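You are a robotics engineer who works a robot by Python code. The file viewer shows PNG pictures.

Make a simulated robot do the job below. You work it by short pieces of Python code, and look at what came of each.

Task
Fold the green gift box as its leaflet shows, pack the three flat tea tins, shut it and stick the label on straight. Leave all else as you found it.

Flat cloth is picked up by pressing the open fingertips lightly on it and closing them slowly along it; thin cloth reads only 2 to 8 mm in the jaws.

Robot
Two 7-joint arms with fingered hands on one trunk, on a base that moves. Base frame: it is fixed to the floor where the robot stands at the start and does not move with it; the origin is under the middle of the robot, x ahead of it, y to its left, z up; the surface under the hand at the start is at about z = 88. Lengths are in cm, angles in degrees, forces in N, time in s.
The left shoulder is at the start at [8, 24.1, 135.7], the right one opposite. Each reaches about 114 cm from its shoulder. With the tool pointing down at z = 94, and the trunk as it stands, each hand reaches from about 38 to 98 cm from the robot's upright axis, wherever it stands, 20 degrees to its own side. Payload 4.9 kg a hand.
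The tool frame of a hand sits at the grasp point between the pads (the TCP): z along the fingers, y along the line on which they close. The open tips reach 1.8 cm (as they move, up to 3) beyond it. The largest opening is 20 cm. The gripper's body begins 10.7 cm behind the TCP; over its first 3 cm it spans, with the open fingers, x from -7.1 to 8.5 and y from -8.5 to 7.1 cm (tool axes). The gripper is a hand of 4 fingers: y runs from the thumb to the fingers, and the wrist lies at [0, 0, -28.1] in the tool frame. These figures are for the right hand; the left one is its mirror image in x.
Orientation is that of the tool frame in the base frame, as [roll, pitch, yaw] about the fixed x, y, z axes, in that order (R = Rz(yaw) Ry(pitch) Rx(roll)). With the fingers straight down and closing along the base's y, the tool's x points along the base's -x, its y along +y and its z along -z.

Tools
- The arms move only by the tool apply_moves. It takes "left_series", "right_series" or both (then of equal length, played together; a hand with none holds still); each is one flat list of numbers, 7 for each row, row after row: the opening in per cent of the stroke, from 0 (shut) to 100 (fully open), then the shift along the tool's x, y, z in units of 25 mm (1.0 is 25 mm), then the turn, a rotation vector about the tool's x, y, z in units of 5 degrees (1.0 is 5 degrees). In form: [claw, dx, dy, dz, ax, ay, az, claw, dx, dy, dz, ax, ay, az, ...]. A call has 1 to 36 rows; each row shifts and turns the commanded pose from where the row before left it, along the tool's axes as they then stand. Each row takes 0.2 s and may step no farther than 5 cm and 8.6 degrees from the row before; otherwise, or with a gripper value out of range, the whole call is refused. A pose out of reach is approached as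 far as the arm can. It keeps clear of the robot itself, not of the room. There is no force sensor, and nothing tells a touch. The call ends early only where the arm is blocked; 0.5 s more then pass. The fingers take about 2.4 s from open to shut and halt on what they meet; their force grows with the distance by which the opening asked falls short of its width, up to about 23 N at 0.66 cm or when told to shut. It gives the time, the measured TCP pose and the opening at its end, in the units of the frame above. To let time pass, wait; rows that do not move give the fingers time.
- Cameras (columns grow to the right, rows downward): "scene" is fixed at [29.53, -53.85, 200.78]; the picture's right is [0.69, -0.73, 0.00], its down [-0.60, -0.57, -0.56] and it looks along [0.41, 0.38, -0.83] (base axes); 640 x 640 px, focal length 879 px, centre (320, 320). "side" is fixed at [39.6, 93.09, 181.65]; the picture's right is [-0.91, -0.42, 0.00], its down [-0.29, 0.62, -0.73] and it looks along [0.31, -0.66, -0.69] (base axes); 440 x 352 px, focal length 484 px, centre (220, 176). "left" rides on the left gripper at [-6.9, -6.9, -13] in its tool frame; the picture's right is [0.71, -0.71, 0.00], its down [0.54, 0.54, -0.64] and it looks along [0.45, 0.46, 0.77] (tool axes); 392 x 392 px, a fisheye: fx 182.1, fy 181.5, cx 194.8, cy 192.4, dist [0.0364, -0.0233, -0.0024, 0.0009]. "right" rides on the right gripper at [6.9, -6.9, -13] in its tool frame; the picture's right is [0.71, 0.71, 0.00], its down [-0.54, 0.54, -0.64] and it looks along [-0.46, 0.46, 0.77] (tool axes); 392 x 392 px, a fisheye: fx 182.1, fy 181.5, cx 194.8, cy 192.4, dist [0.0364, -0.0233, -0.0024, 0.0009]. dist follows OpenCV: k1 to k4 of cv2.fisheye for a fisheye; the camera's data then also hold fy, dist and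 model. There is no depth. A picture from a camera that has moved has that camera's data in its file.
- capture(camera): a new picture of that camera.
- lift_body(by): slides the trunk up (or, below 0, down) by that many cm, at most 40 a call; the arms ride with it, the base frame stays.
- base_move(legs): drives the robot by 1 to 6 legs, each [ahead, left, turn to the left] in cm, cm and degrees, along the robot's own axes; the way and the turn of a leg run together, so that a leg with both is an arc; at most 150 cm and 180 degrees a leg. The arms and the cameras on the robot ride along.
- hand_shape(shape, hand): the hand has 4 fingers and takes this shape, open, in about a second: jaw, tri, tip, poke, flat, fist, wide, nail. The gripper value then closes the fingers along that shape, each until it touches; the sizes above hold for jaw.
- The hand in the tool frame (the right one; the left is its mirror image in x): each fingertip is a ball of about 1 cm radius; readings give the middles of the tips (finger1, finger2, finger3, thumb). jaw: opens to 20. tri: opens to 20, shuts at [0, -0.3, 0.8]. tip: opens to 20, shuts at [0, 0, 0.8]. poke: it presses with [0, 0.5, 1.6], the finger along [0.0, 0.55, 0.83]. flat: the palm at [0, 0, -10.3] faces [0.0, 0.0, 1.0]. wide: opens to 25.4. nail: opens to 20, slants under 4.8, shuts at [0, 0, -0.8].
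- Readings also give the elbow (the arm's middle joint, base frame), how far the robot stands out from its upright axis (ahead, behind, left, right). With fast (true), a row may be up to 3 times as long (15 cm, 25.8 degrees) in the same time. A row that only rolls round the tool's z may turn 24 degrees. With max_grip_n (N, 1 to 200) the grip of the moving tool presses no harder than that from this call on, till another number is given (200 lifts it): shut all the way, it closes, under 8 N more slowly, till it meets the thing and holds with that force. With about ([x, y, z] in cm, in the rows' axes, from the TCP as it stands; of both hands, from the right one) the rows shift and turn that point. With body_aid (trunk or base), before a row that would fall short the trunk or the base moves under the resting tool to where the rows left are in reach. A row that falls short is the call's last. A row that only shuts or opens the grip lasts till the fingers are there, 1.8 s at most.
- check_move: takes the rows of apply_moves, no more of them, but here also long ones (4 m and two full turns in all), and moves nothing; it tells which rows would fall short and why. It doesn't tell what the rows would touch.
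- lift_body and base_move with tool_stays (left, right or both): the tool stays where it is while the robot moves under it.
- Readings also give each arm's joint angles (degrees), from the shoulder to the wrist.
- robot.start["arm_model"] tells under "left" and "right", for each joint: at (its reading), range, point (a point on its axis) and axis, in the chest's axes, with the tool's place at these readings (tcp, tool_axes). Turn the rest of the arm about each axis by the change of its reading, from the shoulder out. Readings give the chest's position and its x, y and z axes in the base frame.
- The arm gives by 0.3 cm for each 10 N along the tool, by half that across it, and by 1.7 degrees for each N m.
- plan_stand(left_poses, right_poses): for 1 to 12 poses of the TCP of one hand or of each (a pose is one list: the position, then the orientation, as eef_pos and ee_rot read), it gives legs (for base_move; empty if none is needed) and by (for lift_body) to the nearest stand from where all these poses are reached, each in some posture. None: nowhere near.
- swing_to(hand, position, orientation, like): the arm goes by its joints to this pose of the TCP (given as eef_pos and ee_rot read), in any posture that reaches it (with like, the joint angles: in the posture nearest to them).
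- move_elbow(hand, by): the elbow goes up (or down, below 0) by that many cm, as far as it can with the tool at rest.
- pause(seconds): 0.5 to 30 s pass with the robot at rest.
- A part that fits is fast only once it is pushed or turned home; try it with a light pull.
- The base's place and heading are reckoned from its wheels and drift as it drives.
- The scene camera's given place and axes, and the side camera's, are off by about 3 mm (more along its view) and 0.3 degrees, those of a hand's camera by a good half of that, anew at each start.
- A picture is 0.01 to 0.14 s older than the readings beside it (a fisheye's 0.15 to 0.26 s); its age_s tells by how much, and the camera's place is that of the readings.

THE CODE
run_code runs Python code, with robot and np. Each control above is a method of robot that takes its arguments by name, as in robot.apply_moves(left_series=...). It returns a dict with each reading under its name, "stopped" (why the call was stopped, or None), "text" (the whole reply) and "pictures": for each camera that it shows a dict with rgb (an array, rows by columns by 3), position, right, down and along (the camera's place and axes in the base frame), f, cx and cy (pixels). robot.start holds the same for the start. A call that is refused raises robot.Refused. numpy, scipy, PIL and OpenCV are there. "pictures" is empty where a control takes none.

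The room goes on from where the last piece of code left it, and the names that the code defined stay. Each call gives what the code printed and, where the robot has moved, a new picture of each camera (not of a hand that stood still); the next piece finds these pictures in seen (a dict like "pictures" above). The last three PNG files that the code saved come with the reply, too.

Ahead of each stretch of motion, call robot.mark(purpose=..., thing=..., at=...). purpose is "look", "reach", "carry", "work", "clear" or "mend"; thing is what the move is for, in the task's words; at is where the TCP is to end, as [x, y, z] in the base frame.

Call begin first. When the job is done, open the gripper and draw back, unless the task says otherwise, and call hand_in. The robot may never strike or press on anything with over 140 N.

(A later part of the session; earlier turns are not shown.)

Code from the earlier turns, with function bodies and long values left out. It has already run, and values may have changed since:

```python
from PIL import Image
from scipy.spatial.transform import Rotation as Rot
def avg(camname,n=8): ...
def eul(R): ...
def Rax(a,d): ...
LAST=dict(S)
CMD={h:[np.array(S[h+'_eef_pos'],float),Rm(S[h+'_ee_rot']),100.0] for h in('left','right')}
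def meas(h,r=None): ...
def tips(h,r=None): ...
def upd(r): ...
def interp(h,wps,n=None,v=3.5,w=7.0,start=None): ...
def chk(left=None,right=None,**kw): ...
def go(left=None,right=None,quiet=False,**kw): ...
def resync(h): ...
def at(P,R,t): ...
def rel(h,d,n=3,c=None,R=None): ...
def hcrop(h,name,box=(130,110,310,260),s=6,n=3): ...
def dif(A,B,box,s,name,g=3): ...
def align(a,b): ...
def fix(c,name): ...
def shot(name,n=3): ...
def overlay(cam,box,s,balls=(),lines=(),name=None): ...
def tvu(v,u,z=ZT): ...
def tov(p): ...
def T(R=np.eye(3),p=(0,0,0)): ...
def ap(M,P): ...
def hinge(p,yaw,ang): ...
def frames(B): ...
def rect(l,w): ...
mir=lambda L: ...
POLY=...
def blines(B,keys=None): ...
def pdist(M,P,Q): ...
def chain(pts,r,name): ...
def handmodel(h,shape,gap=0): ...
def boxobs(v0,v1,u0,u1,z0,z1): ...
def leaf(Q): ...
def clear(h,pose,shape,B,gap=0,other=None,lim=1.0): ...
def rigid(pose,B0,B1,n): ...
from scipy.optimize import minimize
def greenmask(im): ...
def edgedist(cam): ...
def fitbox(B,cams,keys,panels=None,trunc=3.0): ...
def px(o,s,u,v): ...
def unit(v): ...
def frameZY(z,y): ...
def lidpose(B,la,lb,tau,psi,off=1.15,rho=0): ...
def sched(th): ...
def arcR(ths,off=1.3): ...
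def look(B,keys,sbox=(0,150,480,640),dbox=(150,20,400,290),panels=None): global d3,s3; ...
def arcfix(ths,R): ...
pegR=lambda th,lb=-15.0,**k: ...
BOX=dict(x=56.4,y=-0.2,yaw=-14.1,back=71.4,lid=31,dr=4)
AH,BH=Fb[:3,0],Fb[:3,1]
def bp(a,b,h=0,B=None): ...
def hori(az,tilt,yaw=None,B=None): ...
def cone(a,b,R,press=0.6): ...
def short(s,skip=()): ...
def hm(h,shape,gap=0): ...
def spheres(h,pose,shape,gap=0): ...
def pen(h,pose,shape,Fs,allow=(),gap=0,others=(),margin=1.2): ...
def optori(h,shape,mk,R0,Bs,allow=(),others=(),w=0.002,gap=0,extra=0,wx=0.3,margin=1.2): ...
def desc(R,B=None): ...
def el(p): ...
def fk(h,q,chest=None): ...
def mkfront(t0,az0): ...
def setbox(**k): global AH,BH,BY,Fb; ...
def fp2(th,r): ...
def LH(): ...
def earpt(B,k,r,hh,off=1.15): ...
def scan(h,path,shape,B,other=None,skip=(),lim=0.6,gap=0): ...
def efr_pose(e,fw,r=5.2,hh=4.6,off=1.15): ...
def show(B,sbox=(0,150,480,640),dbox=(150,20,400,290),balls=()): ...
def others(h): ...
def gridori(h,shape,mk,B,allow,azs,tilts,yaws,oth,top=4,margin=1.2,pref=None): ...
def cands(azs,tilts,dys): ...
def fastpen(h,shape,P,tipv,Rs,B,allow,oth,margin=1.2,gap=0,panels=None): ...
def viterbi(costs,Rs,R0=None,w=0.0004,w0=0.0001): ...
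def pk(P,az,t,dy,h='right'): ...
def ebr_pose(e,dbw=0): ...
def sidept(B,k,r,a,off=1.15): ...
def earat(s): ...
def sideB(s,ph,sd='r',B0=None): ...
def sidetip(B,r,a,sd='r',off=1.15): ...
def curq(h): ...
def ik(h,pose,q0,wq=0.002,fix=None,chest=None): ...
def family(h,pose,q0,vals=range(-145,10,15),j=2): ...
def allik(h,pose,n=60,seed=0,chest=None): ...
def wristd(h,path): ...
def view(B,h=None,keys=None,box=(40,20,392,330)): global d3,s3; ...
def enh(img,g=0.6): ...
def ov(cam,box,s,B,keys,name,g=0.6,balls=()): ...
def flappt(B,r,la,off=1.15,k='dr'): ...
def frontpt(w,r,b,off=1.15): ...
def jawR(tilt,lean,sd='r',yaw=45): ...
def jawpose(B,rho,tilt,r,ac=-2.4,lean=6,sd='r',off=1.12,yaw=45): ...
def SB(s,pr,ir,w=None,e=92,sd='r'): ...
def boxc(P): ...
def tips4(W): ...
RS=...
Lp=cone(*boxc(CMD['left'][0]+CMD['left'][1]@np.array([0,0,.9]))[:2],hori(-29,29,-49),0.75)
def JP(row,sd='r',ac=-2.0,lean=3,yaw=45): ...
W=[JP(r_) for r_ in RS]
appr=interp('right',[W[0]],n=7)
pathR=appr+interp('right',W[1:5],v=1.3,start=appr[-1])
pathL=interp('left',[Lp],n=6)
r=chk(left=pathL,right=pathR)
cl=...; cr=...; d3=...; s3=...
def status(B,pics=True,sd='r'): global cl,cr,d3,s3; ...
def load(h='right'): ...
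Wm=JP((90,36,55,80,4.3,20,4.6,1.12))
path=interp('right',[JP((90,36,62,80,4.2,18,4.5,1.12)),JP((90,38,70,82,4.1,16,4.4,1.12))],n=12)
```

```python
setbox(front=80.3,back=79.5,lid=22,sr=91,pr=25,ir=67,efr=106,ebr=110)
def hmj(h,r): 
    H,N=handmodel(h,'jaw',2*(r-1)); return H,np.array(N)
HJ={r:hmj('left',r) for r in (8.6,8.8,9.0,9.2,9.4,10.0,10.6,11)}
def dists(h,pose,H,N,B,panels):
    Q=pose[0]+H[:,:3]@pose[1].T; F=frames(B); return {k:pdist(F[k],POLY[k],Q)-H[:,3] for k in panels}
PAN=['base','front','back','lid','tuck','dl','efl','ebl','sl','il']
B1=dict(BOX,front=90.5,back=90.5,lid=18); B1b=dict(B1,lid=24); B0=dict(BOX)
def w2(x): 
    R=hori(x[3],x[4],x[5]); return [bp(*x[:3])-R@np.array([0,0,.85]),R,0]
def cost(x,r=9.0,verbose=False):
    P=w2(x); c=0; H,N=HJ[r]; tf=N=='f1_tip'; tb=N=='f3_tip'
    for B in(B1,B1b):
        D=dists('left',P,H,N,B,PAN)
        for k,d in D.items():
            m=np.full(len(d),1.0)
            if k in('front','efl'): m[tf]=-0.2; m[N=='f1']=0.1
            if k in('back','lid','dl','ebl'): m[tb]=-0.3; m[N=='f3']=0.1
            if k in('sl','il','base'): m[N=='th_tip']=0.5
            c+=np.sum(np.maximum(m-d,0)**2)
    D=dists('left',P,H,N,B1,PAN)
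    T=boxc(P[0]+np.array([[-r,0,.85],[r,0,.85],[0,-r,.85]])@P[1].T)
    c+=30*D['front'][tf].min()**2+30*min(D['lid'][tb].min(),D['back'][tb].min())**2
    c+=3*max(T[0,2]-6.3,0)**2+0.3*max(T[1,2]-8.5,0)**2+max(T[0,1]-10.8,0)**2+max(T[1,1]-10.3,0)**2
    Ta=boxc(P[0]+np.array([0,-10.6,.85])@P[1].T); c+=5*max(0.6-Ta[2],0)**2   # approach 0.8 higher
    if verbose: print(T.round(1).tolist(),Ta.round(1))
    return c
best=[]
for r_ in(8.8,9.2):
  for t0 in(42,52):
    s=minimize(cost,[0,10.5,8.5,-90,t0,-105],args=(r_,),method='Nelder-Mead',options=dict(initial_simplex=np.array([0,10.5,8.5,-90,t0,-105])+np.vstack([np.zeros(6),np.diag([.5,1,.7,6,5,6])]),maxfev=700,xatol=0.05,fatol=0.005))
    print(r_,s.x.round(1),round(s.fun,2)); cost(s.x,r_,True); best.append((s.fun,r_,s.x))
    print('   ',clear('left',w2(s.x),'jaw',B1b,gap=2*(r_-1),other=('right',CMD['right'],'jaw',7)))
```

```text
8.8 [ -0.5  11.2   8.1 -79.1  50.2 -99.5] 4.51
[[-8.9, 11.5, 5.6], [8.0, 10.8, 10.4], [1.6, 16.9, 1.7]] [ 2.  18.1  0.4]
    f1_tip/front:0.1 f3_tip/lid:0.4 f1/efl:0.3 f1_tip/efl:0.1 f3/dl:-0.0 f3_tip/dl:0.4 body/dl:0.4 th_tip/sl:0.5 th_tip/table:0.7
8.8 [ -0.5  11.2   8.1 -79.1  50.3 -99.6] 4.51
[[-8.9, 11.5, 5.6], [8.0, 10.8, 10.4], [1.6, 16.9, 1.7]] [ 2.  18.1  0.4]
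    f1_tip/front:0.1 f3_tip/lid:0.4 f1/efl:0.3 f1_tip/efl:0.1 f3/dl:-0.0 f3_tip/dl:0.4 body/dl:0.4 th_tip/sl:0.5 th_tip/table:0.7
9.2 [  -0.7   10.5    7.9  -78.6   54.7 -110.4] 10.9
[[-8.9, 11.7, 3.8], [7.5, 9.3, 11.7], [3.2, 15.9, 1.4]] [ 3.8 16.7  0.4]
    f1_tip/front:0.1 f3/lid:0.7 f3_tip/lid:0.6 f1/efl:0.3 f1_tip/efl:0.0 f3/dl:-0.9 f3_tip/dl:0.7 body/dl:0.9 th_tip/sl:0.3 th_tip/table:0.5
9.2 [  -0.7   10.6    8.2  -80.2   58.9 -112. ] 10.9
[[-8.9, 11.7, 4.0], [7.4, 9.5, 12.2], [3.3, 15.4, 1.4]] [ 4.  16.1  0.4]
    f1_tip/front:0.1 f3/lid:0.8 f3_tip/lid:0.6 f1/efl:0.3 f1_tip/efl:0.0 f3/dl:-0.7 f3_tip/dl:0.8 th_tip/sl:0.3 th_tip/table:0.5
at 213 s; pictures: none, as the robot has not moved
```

```python
def cost(x,r=9.0,verbose=False):
    P=w2(x); c=0; H,N=HJ[r]; tf=N=='f1_tip'; tb=N=='f3_tip'
    for B in(B1,B1b):
        D=dists('left',P,H,N,B,PAN)
        for k,d in D.items():
            m=np.full(len(d),1.2)
            if k in('front','efl'): m[tf]=-0.2; m[N=='f1']=0.2
            if k in('back','lid','dl','ebl'): m[tb]=-0.3; m[N=='f3']=0.4
            if k in('sl','il','base'): m[N=='th_tip']=0.5
            c+=np.sum(np.maximum(m-d,0)**2)
    D=dists('left',P,H,N,dict(B1,lid=21),PAN)
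    T=boxc(P[0]+np.array([[-r,0,.85],[r,0,.85],[0,-r,.85]])@P[1].T)
    c+=30*D['front'][tf].min()**2+30*min(D['lid'][tb].min(),D['dl'][tb].min())**2
    c+=3*max(T[0,2]-6.0,0)**2+0.5*max(4.5-T[0,2],0)**2+0.2*max(T[1,2]-11.5,0)**2+3*max(T[0,1]-10.6,0)**2+0.5*max(T[1,1]-13.5,0)**2
    Ta=boxc(P[0]+np.array([0,-10.6,.85])@P[1].T); c+=5*max(0.6-Ta[2],0)**2
    if verbose: print(T.round(1).tolist(),Ta.round(1))
    return c
best=[]
for r_ in(8.6,8.8,9.0):
    x0=np.array([-0.6,11.8,8.4,-72,48,-95])
    s=minimize(cost,x0,args=(r_,),method='Nelder-Mead',options=dict(initial_simplex=x0+np.vstack([np.zeros(6),np.diag([.5,1,.7,6,5,6])]),maxfev=700,xatol=0.05,fatol=0.005))
    print(r_,s.x.round(1),round(s.fun,2)); cost(s.x,r_,True); best.append((s.fun,r_,s.x))
    print('   ',clear('left',w2(s.x),'jaw',dict(B1,lid=21),gap=2*(r_-1),other=('right',CMD['right'],'jaw',7),lim=1.2))
```

```text
8.6 [ -0.4  11.9   8.1 -73.4  47.  -88.2] 2.49
[[-8.8, 10.9, 6.4], [8.0, 12.8, 9.6], [0.1, 17.9, 1.9]] [ 0.2 19.3  0.5]
    f1/front:0.8 f1_tip/front:-0.1 f3_tip/lid:1.2 f1/efl:0.6 f1_tip/efl:0.1 f3/dl:0.0 f3_tip/dl:0.0 th_tip/sl:0.8 th_tip/table:1.0
8.8 [ -0.3  12.2   7.7 -70.4  43.5 -83.7] 1.59
[[-8.8, 10.8, 6.2], [8.3, 13.7, 9.0], [-0.4, 18.8, 1.7]] [-0.5 20.1  0.5]
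    f1/front:0.8 f1_tip/front:-0.0 f1/efl:0.7 f1_tip/efl:0.2 f3_tip/ebl:0.9 f3/dl:0.0 f3_tip/dl:0.1 body/dl:1.1 th_tip/sl:0.6 th_tip/pl:0.7 th_tip/il:1.0 th_tip/table:0.8
9.0 [ -0.3  12.2   7.8 -63.4  44.2 -77.7] 2.76
[[-8.8, 9.7, 6.1], [8.2, 14.6, 9.2], [-1.1, 18.7, 1.6]] [-1.3 19.9  0.5]
    f1/front:0.8 f1_tip/front:0.0 f1/efl:0.8 f1_tip/efl:0.7 f3_tip/ebl:1.1 f3/dl:-0.0 f3_tip/dl:0.1 th_tip/sl:0.5 th_tip/pl:0.5 th_tip/il:0.9 th_tip/table:0.7
at 213 s; pictures: none, as the robot has not moved
```

```python
xg=np.array([-0.4,11.9,8.1,-73,46,-91]); G=w2(xg); G[2]=76
print(boxc(tips4(G)).round(1).tolist(), clear('left',G,'jaw',dict(B1,lid=21),gap=15.4,lim=1.0))
def LP(a,b,h,az,t,yaw,c): 
    R=hori(az,t,yaw); return [bp(a,b,h)-R@np.array([0,0,.85]),R,c]
wl=[LP(3.0,6.3,4.0,-30,28,-52,0),LP(1.2,10,9.5,-42,30,-62,0),LP(-0.5,17,13,-58,37,-76,20),LP(-0.6,23.5,12.5,-70,44,-88,100),LP(-0.4,23.0,11,-73,46,-91,100)]
pl=interp('left',wl,v=2.2)
for P in pl: P[2]=0 if boxc(P[0])[1]<15 else 100
pl2=interp('left',[LP(-0.3,18,10.2,-73,46,-91,100),LP(-0.3,12.2,9.3,-73,46,-91,100)],v=2.0,start=pl[-1])
g=0
for i,P in enumerate(pl+pl2):
    g=min(20,g+1.9) if P[2]>0 else 0
    s=clear('left',P,'jaw',BOX,gap=g,other=('right',CMD['right'],'jaw',7),lim=0.7); print(i,boxc(P[0]).round(1),round(g,1),s)
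r=chk(left=pl+pl2+interp('left',[G],n=4,start=pl2[-1]))
```

```text
[[8.0, 12.5, 9.9], [-1.3, 5.7, 13.9], [-8.8, 11.3, 6.1], [0.5, 18.1, 2.1]] f1_tip/front:0.0 f1/efl:0.6 f1_tip/efl:0.1 f3/dl:0.0 f3_tip/dl:0.2 th_tip/sl:0.9
0 [3.  5.9 2.6] 0 f1_tip/base:0.6 th_tip/base:0.3 th_tip/table:0.5
1 [2.7 6.4 4.4] 0 
2 [2.3 7.1 6.1] 0 
3 [1.8 8.1 7.7] 0 
4 [1.2 9.3 9.2] 0 
5 [ 0.8 10.5 10.3] 0 
6 [ 0.4 12.  11.4] 0 
7 [-0.  13.7 12.5] 0 
8 [-0.4 15.4 13.2] 1.9 
9 [-0.7 17.2 13.6] 3.8 
10 [-0.9 19.3 13.5] 5.7 
11 [-1.  21.8 13.4] 7.6 
12 [-0.9 23.6 13.2] 9.5 
13 [-0.7 24.  12.6] 11.4 
14 [-0.6 23.6 11.5] 13.3 
15 [-0.6 22.8 11.4] 15.2 
16 [-0.5 21.3 11.1] 17.1 
17 [-0.5 19.7 10.9] 19.0 
18 [-0.5 18.2 10.6] 20 
19 [-0.5 16.6 10.4] 20 
20 [-0.5 15.1 10.1] 20 f3/dl:0.2
21 [-0.5 13.6  9.9] 20 f3/dl:-0.8 th_tip/il:0.7
22 [-0.5 12.8  9.8] 20 f3/dl:-1.3 th_tip/pl:0.6 th_tip/il:0.6
every row is in reach
left fingertips at the last pose, as now bent (base frame): [[57.5, 11.3, 96.2], [58.2, 10.4, 96.9], [59.3, 11.1, 96.5], [58.6, 12.1, 95.9]]
at 213 s; pictures: scene, side
```

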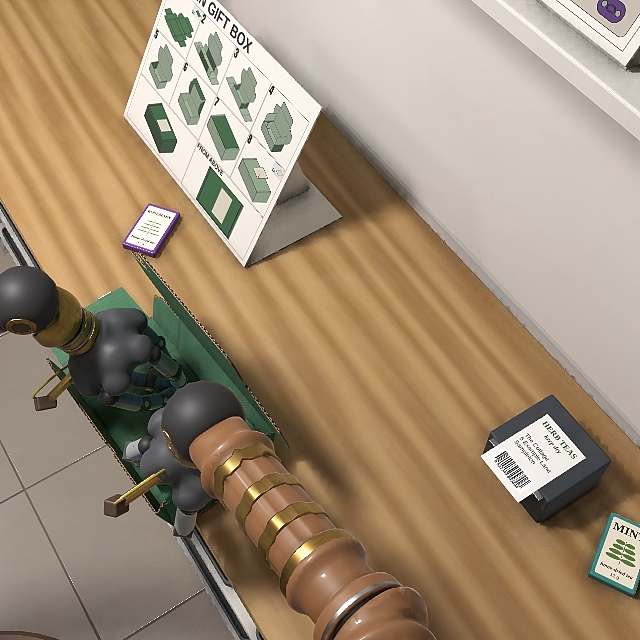

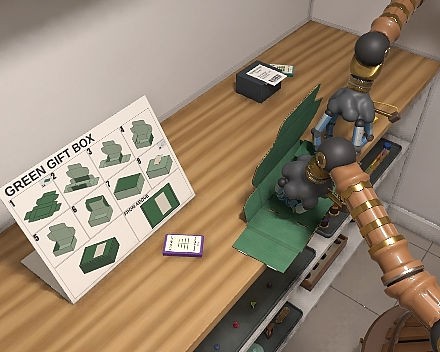

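```python
p,R,c=CMD['right']; mid=tips4(CMD['right'])[:2].mean(0); Rr=Rax(BH,4.5)
Wr=[mid+Rr@(p-mid)+np.array([0,0,0.45]),Rr@R,c]; print(boxc(tips4(Wr)).round(2).tolist())
pr_=interp('right',[Wr],n=3)
robot.mark(purpose='work',thing='right inner side panel of the gift box',at=list(Wr[0])); go(right=pr_)
print(load(), np.round(boxc(tips('right')),2).tolist())
pa=(pl+pl2)[:19]
robot.mark(purpose='reach',thing='front and back walls of the gift box',at=list(G[0])); go(left=pa)
print(load(), np.round(boxc(tips('right')),2).tolist()); print(np.round(boxc(tips('left')),2).tolist())
s3=shot('scene'); d3=shot('side'); show(BOX)
cl=avg('left',3); ov(cl,(0,0,392,330),3,BOX,None or list(POLY),'c.png',0.6);
```

```text
[[-5.11, -7.13, 8.46], [1.11, -7.13, 8.3], [1.07, -13.11, 6.59], [-5.16, -13.11, 6.75]]
t 214.3 stopped None
right jaw p [ 53.34 -10.13  96.95] err [-0.15  0.22  0.51] rerr [ 0.8  -0.25  0.18] gap 6.92 q [49.4, 82.3, -115.9, 120.7, 72.6, -55.7, 38.7] elb [39.51, -55.17, 137.86]
   tips tool [[4.94, 0.09, 1.1], [0.06, 4.31, 0.74], [-4.39, 0.02, 0.83], [0.03, -4.41, 0.87]]
   tips base [[50.51, -5.93, 97.01], [56.79, -7.45, 97.06], [55.97, -13.28, 95.19], [49.79, -12.33, 95.3]]
(array([-0.15,  0.22,  0.51]), array([ 0.8 , -0.25,  0.18])) [[-5.62, -6.46, 8.91], [0.82, -6.98, 8.96], [0.9, -12.87, 7.09], [-5.35, -12.89, 7.2]]
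t 219.2 stopped None
left jaw p [59.42 17.65 98.82] err [0.03 0.03 0.09] rerr [-0.33 -0.03 -0.01] gap 19.94 q [78.7, 38.4, -88.7, 108.5, -100.7, 80.2, 104.0] elb [17.63, 50.82, 110.55]
   tips tool [[-11.05, 0.01, 0.76], [0.1, 11.07, 0.82], [11.08, 0.03, 0.79], [-0.01, -11.0, 0.72]]
   tips base [[48.76, 17.94, 95.84], [57.25, 9.37, 105.89], [70.26, 16.22, 100.77], [61.82, 24.77, 90.75]]
(array([-0.2 ,  0.27,  0.49]), array([ 0.6 , -0.65,  0.34])) [[-5.45, -6.84, 9.05], [1.02, -6.7, 8.97], [0.87, -12.83, 7.1], [-5.39, -12.86, 7.16]]
[[-11.03, 16.87, 7.74], [-1.32, 9.71, 17.79], [10.48, 18.47, 12.67], [0.83, 25.62, 2.65]]
at 219 s; pictures: scene, left, side, a.png, b.png, c.png
```

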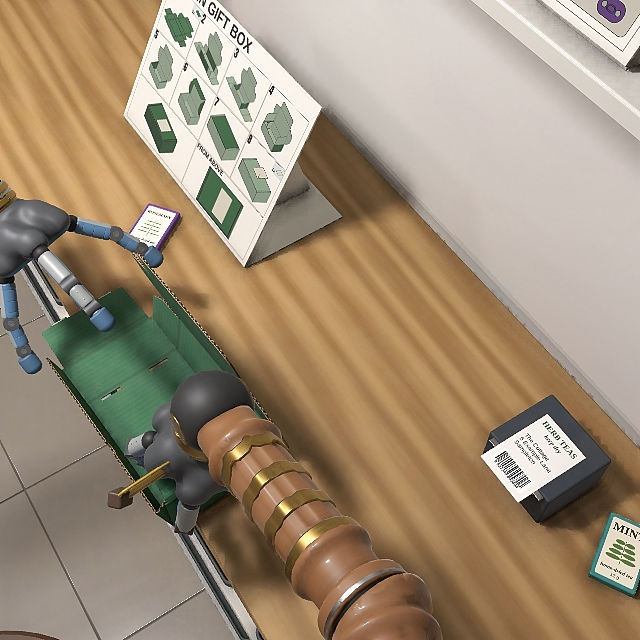

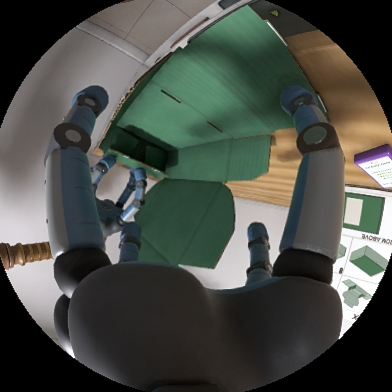

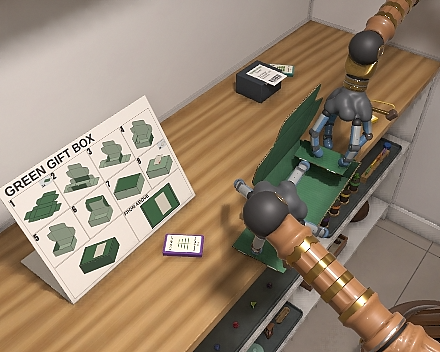

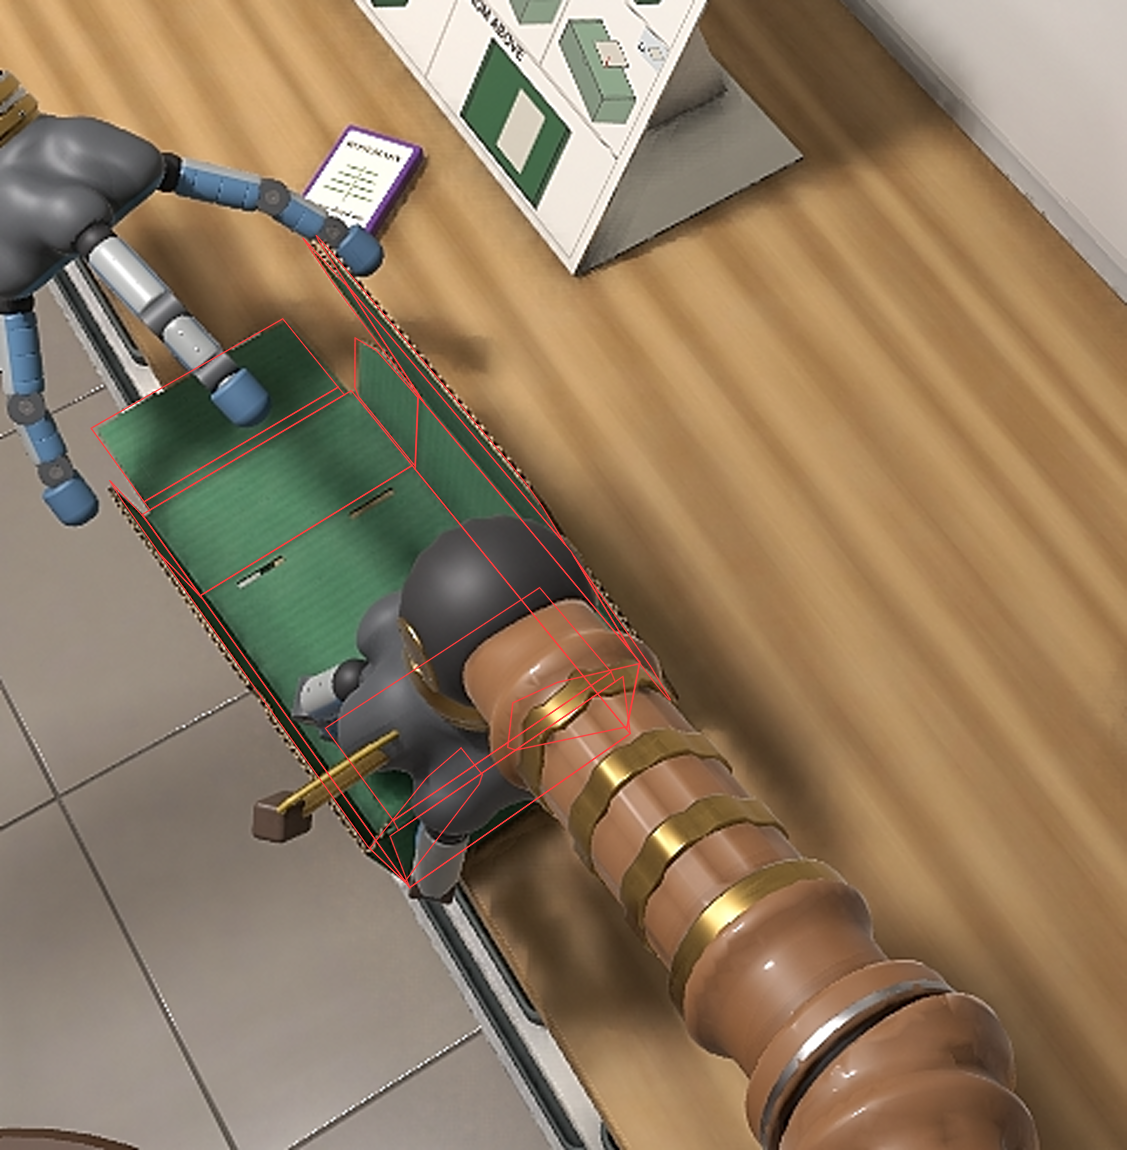

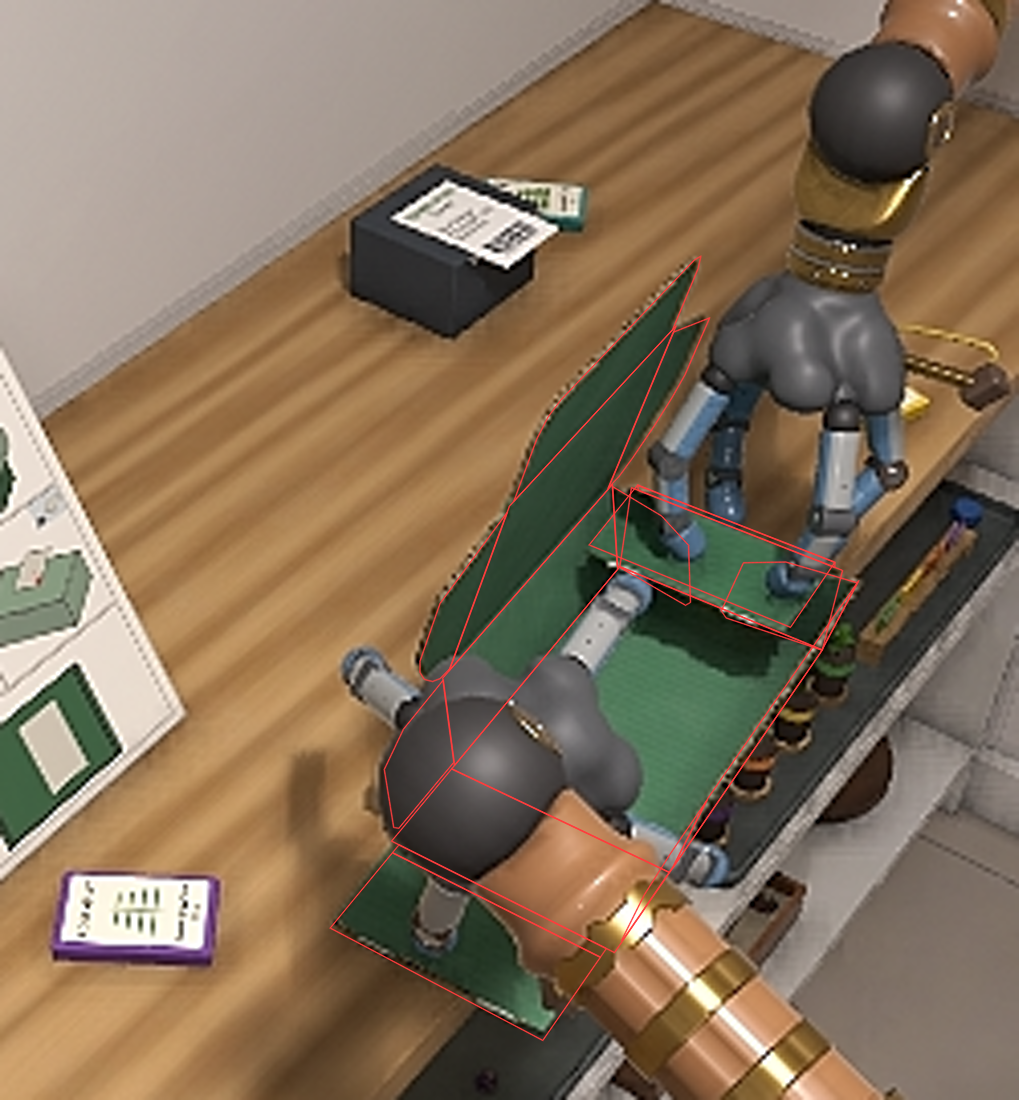

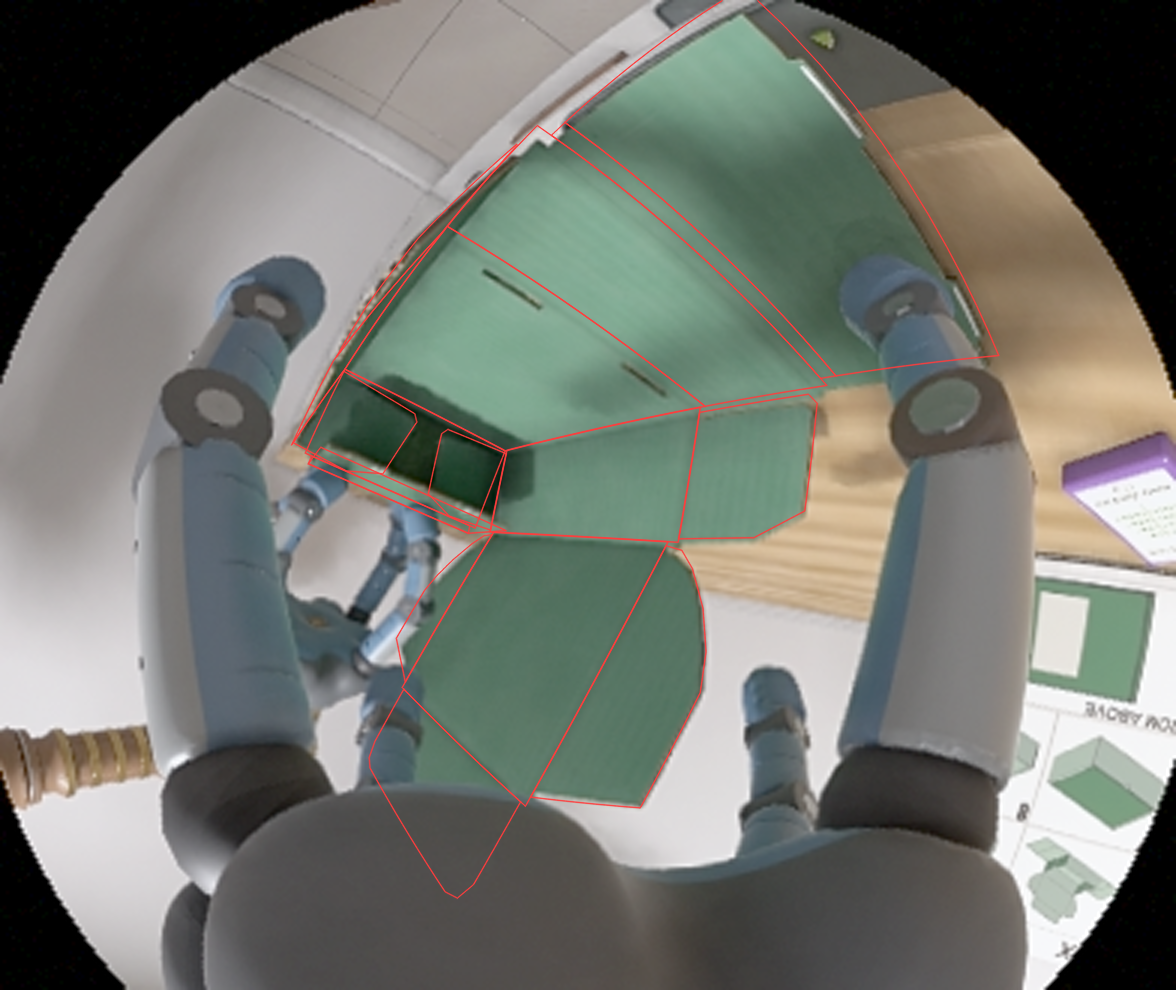

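```python
resync('left')
G=LP(-0.4,11.9,7.3,-73,46,-94,76)
print(boxc(tips4(G)).round(1).tolist(), clear('left',G,'jaw',dict(B1,lid=21),gap=15.2,lim=1.0))
pin=interp('left',[LP(-0.3,14.5,9.8,-73,46,-92,100),LP(-0.3,12.6,9.3,-73,46,-93,98)],n=5)
pcl=interp('left',[G],n=9,start=pin[-1])
for P in pcl: print(boxc(tips4(P))[3].round(2),end=' ')
# the fingers lead the descent by two rows
cs=[P[2] for P in pcl]; cs=cs[2:]+[cs[-1]]*2
for P,c in zip(pcl,cs): P[2]=c
r=chk(left=pin+pcl)
if 'every row' in r['text']:
    robot.mark(purpose='work',thing='front and back walls of the gift box',at=list(G[0])); go(left=pin+pcl)
    print(load(), np.round(boxc(tips('right')),2).tolist()); print(np.round(boxc(tips('left')),2).tolist())
    s3=shot('scene'); d3=shot('side'); B=dict(B1,lid=20)
    B=fitbox(B,[s3,d3],['x','y','yaw'],['il','sl'],trunc=1.5); B=fitbox(B,[s3,d3],['back','lid'],['ebl','tuck','dl','dr'],trunc=1.5); B=fitbox(B,[s3,d3],['front'],['front','efl'],trunc=1.0); print(B); show(B)
    cl=avg('left',3); ov(cl,(0,0,392,330),3,B,list(POLY),'c.png',0.6)
```

```text
[[7.9, 12.2, 9.4], [-1.7, 5.7, 13.0], [-8.7, 11.6, 5.0], [0.9, 18.1, 1.4]] f1_tip/front:-0.1 f3_tip/lid:0.6 f1/efl:0.3 f1_tip/efl:-0.1 f3/dl:-0.4 f3_tip/dl:-0.2 body/dl:1.0 th_tip/sl:0.3 th_tip/pl:0.7 th_tip/table:0.5
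[ 1.16 20.28  1.87] [ 1.13 19.99  1.81] [ 1.1  19.71  1.75] [ 1.07 19.42  1.69] [ 1.04 19.14  1.63] [ 1.   18.85  1.57] [ 0.97 18.56  1.51] [ 0.93 18.28  1.45] [ 0.92 18.13  1.42] every row is in reach
left fingertips at the last pose, as now bent (base frame): [[47.8, 12.7, 92.6], [55.5, 3.8, 102.8], [68.9, 10.1, 98.2], [61.3, 19.0, 88.1]]
t 222.5 stopped None
left jaw p [58.41 11.91 96.01] err [ 0.   -0.1   0.12] rerr [0.05 0.13 0.29] gap 14.98 q [77.8, 34.8, -93.4, 109.8, -106.8, 76.7, 104.3] elb [17.39, 48.33, 108.54]
   tips tool [[-8.89, 0.04, 0.7], [-0.08, 8.51, 0.92], [9.1, -0.05, 0.67], [0.05, -8.58, 0.76]]
   tips base [[49.93, 12.36, 93.28], [56.24, 5.35, 101.07], [67.23, 10.47, 97.84], [60.75, 17.32, 89.73]]
(array([-0.13,  0.08,  0.23]), array([ 0.24, -0.19,  0.07])) [[-5.34, -7.0, 8.79], [0.9, -7.06, 8.53], [0.86, -13.17, 6.85], [-5.38, -13.1, 6.94]]
[[-9.01, 11.53, 5.18], [-1.7, 5.58, 12.97], [8.38, 12.33, 9.74], [0.91, 18.1, 1.63]]
{'x': 57.55, 'y': -1.28, 'yaw': -9.87, 'back': 86.49, 'lid': 22.71, 'dr': 4, 'front': 84.87, 'efr': 106, 'ebr': 110, 'sr': 91, 'pr': 25, 'ir': 67}
at 223 s; pictures: scene, left, side, a.png, b.png, c.png
```

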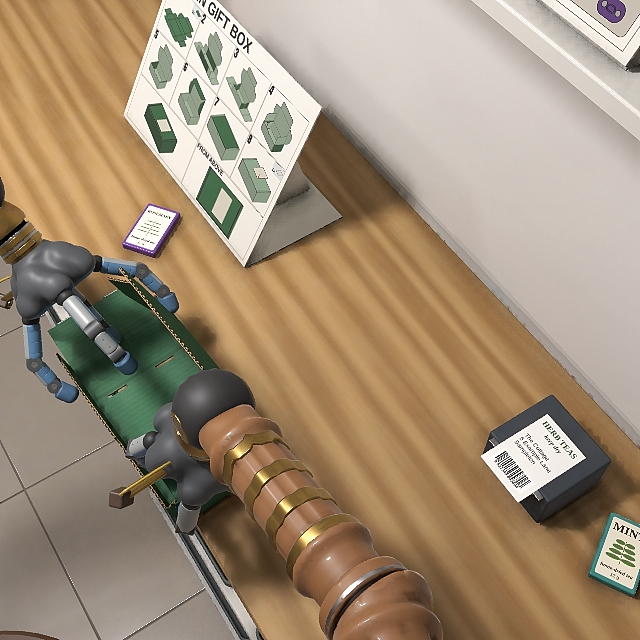

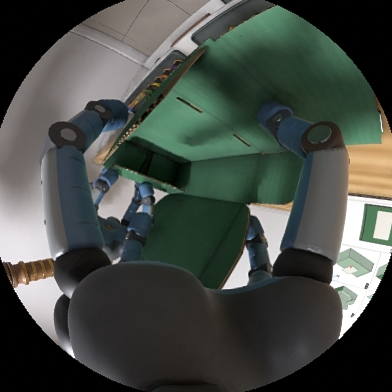

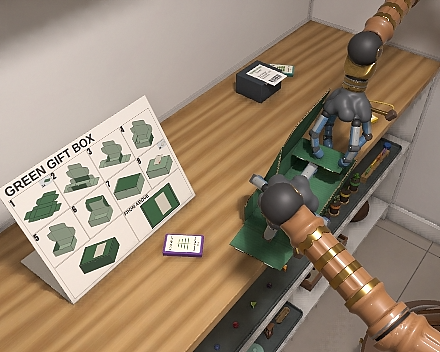

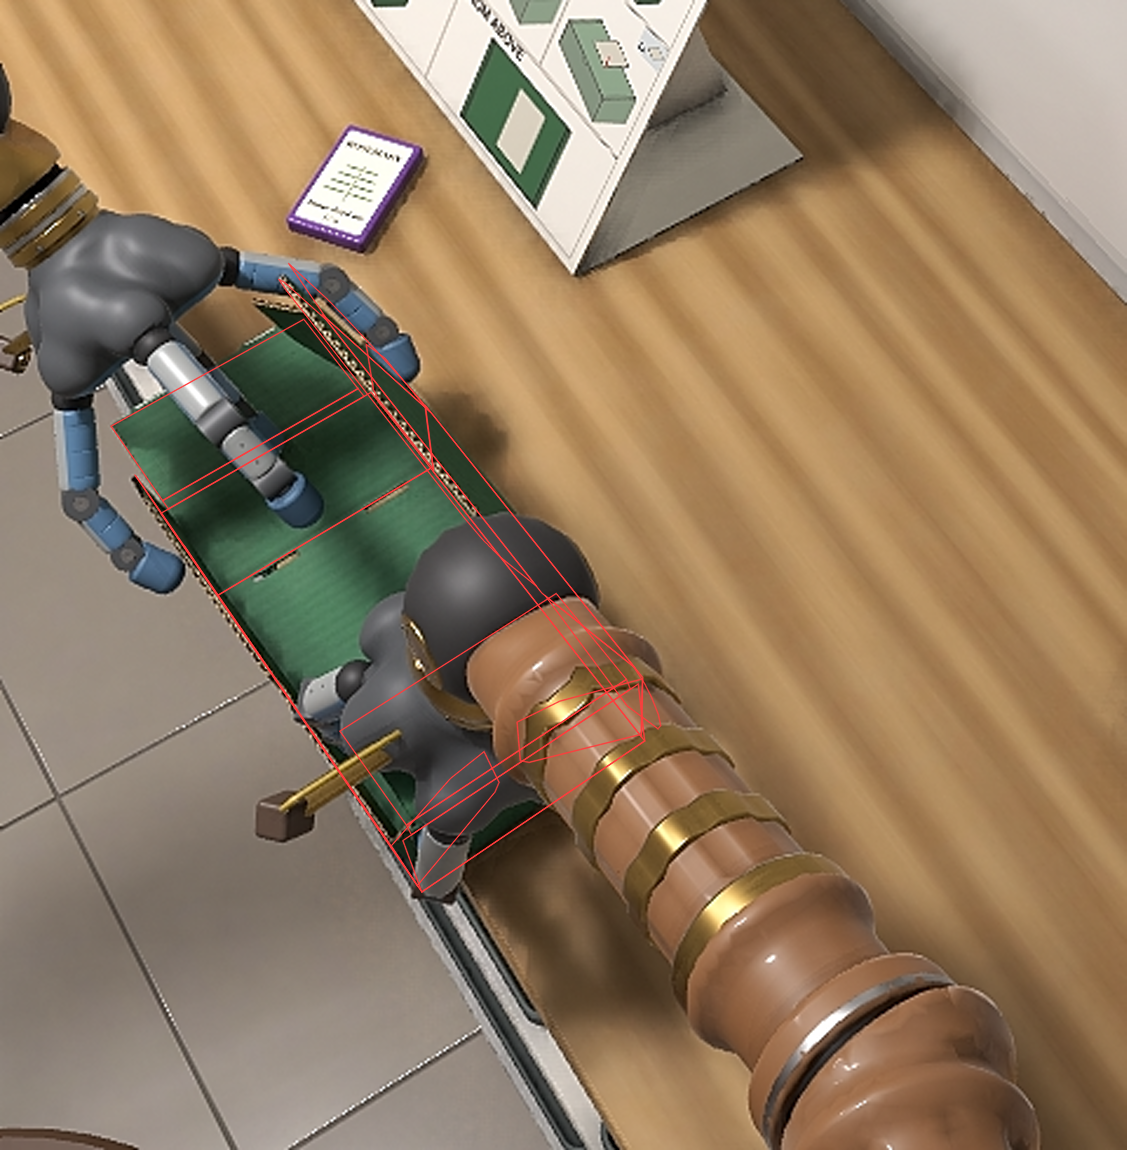

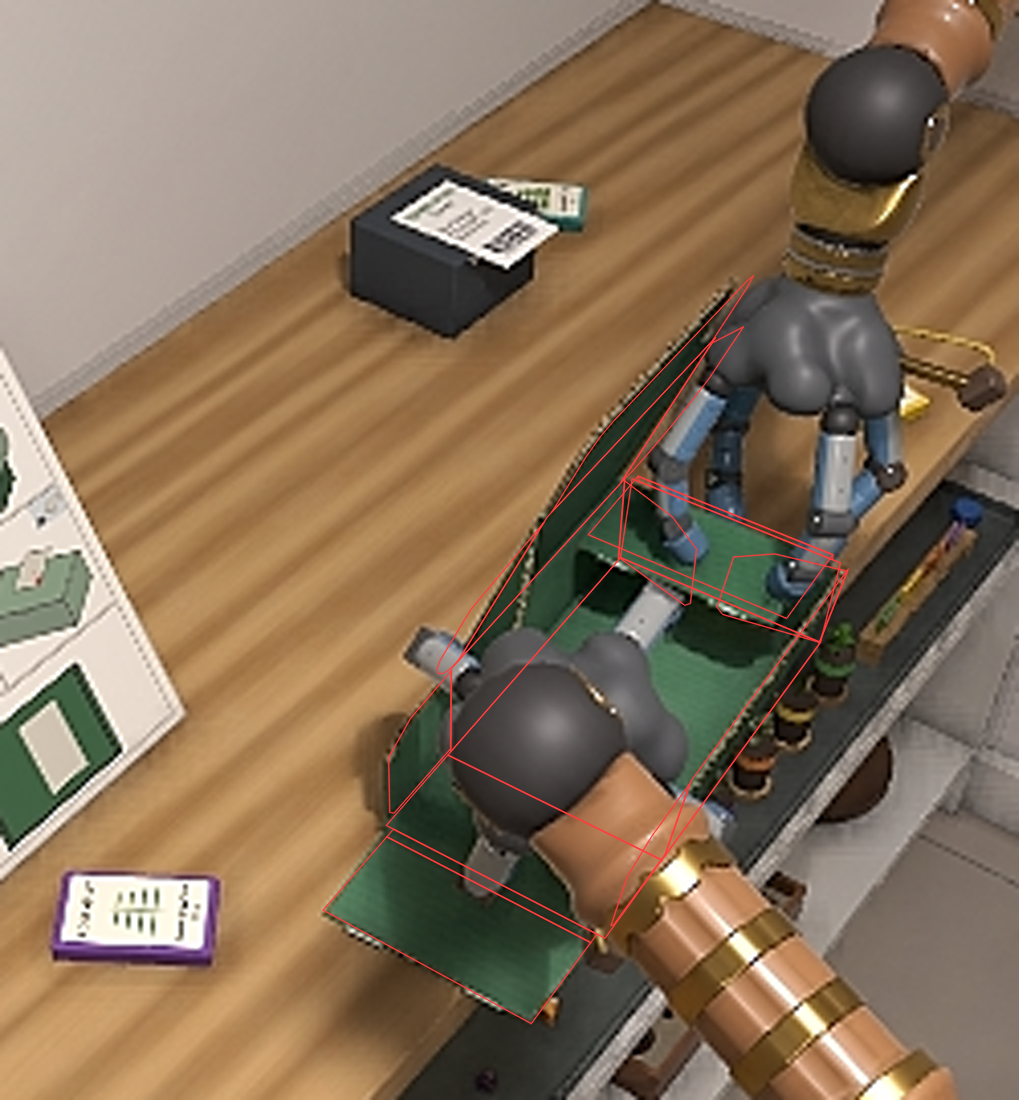

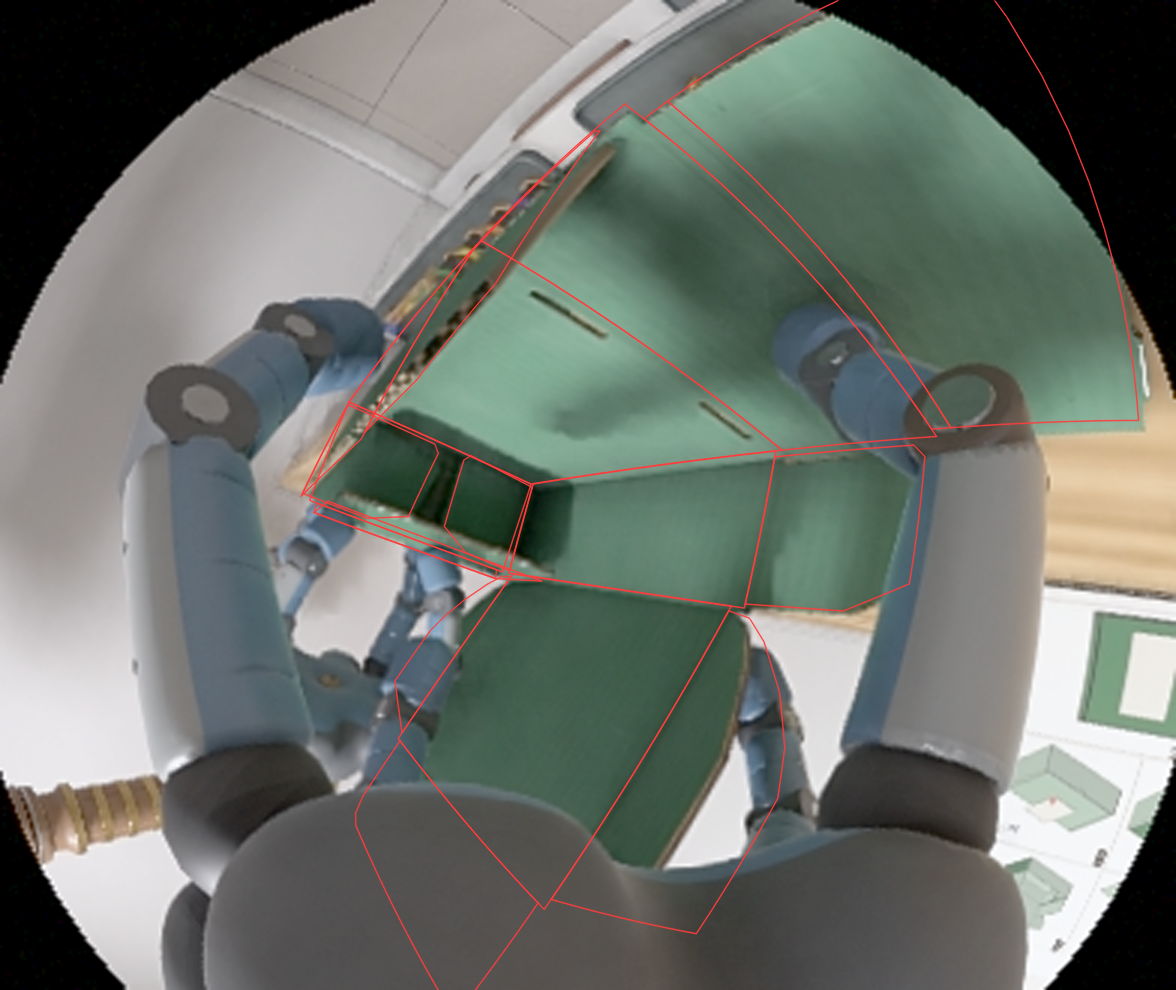

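```python
setbox(x=57.55,y=-1.28,yaw=-9.87,back=86.5,lid=22.7,front=86,dl=25,efl=10)
print(np.round(boxc(tips('right')),2).tolist(),np.round(boxc(tips('left')),2).tolist())
def SB(s,pr,ir,w=None,e=92,sd='r'): return dict(BOX,**{'s'+sd:s,'p'+sd:pr,'i'+sd:ir,'ef'+sd:e,'eb'+sd:e})
W1=JP((90,36,66,None,4.3,16,4.5,1.12),lean=2,ac=-2.3); W2=JP((90,40,78,None,4.2,14,4.35,1.12),lean=4,ac=-2.3)
path=interp('right',[W1,W2],n=10)
robot.mark(purpose='work',thing='right inner side panel of the gift box',at=list(path[-1][0]))
go(right=path)
print(load(), np.round(boxc(tips('right')),2).tolist(), 'plan',boxc(tips4(CMD['right'])).round(2).tolist())
def status(B,fit=True):
    global s3,d3,cl,cr
    s3=shot('scene'); d3=shot('side')
    if fit: B=fitbox(B,[s3,d3],['x','y','yaw'],['il','sl'],trunc=1.0); print({k:B[k] for k in('x','y','yaw')})
    a=overlay(s3,(0,250,360,600),2.2,lines=blines(B)); b=overlay(d3,(210,80,390,290),770/210,lines=blines(B))
    Image.fromarray(np.hstack([a[:770],b[:770]])).save('b.png')
    cl=avg('left',3); ov(cl,(70,100,220,230),7,B,None,'a.png',0.45)
    cr=avg('right',3); ov(cr,(40,40,340,300),3.4,B,None,'c.png',0.5)
    return B
B=status(SB(90,40,78))
```

```text
[[-5.84, -6.33, 8.79], [0.4, -6.28, 8.53], [0.46, -12.39, 6.85], [-5.78, -12.43, 6.94]] [[-9.84, 12.13, 5.18], [-2.43, 6.31, 12.97], [7.53, 13.24, 9.74], [-0.04, 18.88, 1.63]]
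t 225.1 stopped None
right jaw p [ 53.3  -10.79  95.53] err [-0.22  0.21  0.2 ] rerr [ 0.3  -0.02  0.17] gap 6.69 q [48.9, 81.6, -118.3, 123.2, 61.7, -57.5, 46.4] elb [39.83, -54.91, 137.23]
   tips tool [[4.19, 0.11, 0.72], [0.05, 4.27, 0.77], [-4.25, 0.05, 0.81], [-0.06, -4.43, 0.8]]
   tips base [[50.99, -7.22, 95.38], [56.77, -8.19, 95.74], [55.94, -13.96, 94.23], [49.88, -13.13, 93.76]]
(array([-0.22,  0.21,  0.2 ]), array([ 0.3 , -0.02,  0.17])) [[-5.45, -6.98, 7.28], [0.41, -6.94, 7.64], [0.59, -12.77, 6.13], [-5.52, -12.98, 5.66]] plan [[-5.37, -7.08, 6.94], [0.77, -7.08, 7.37], [0.87, -13.05, 5.88], [-5.26, -13.05, 5.46]]
{'x': 58.1, 'y': -1.69, 'yaw': -6.9}
at 225 s; pictures: scene, right, side, b.png, a.png, c.png
```

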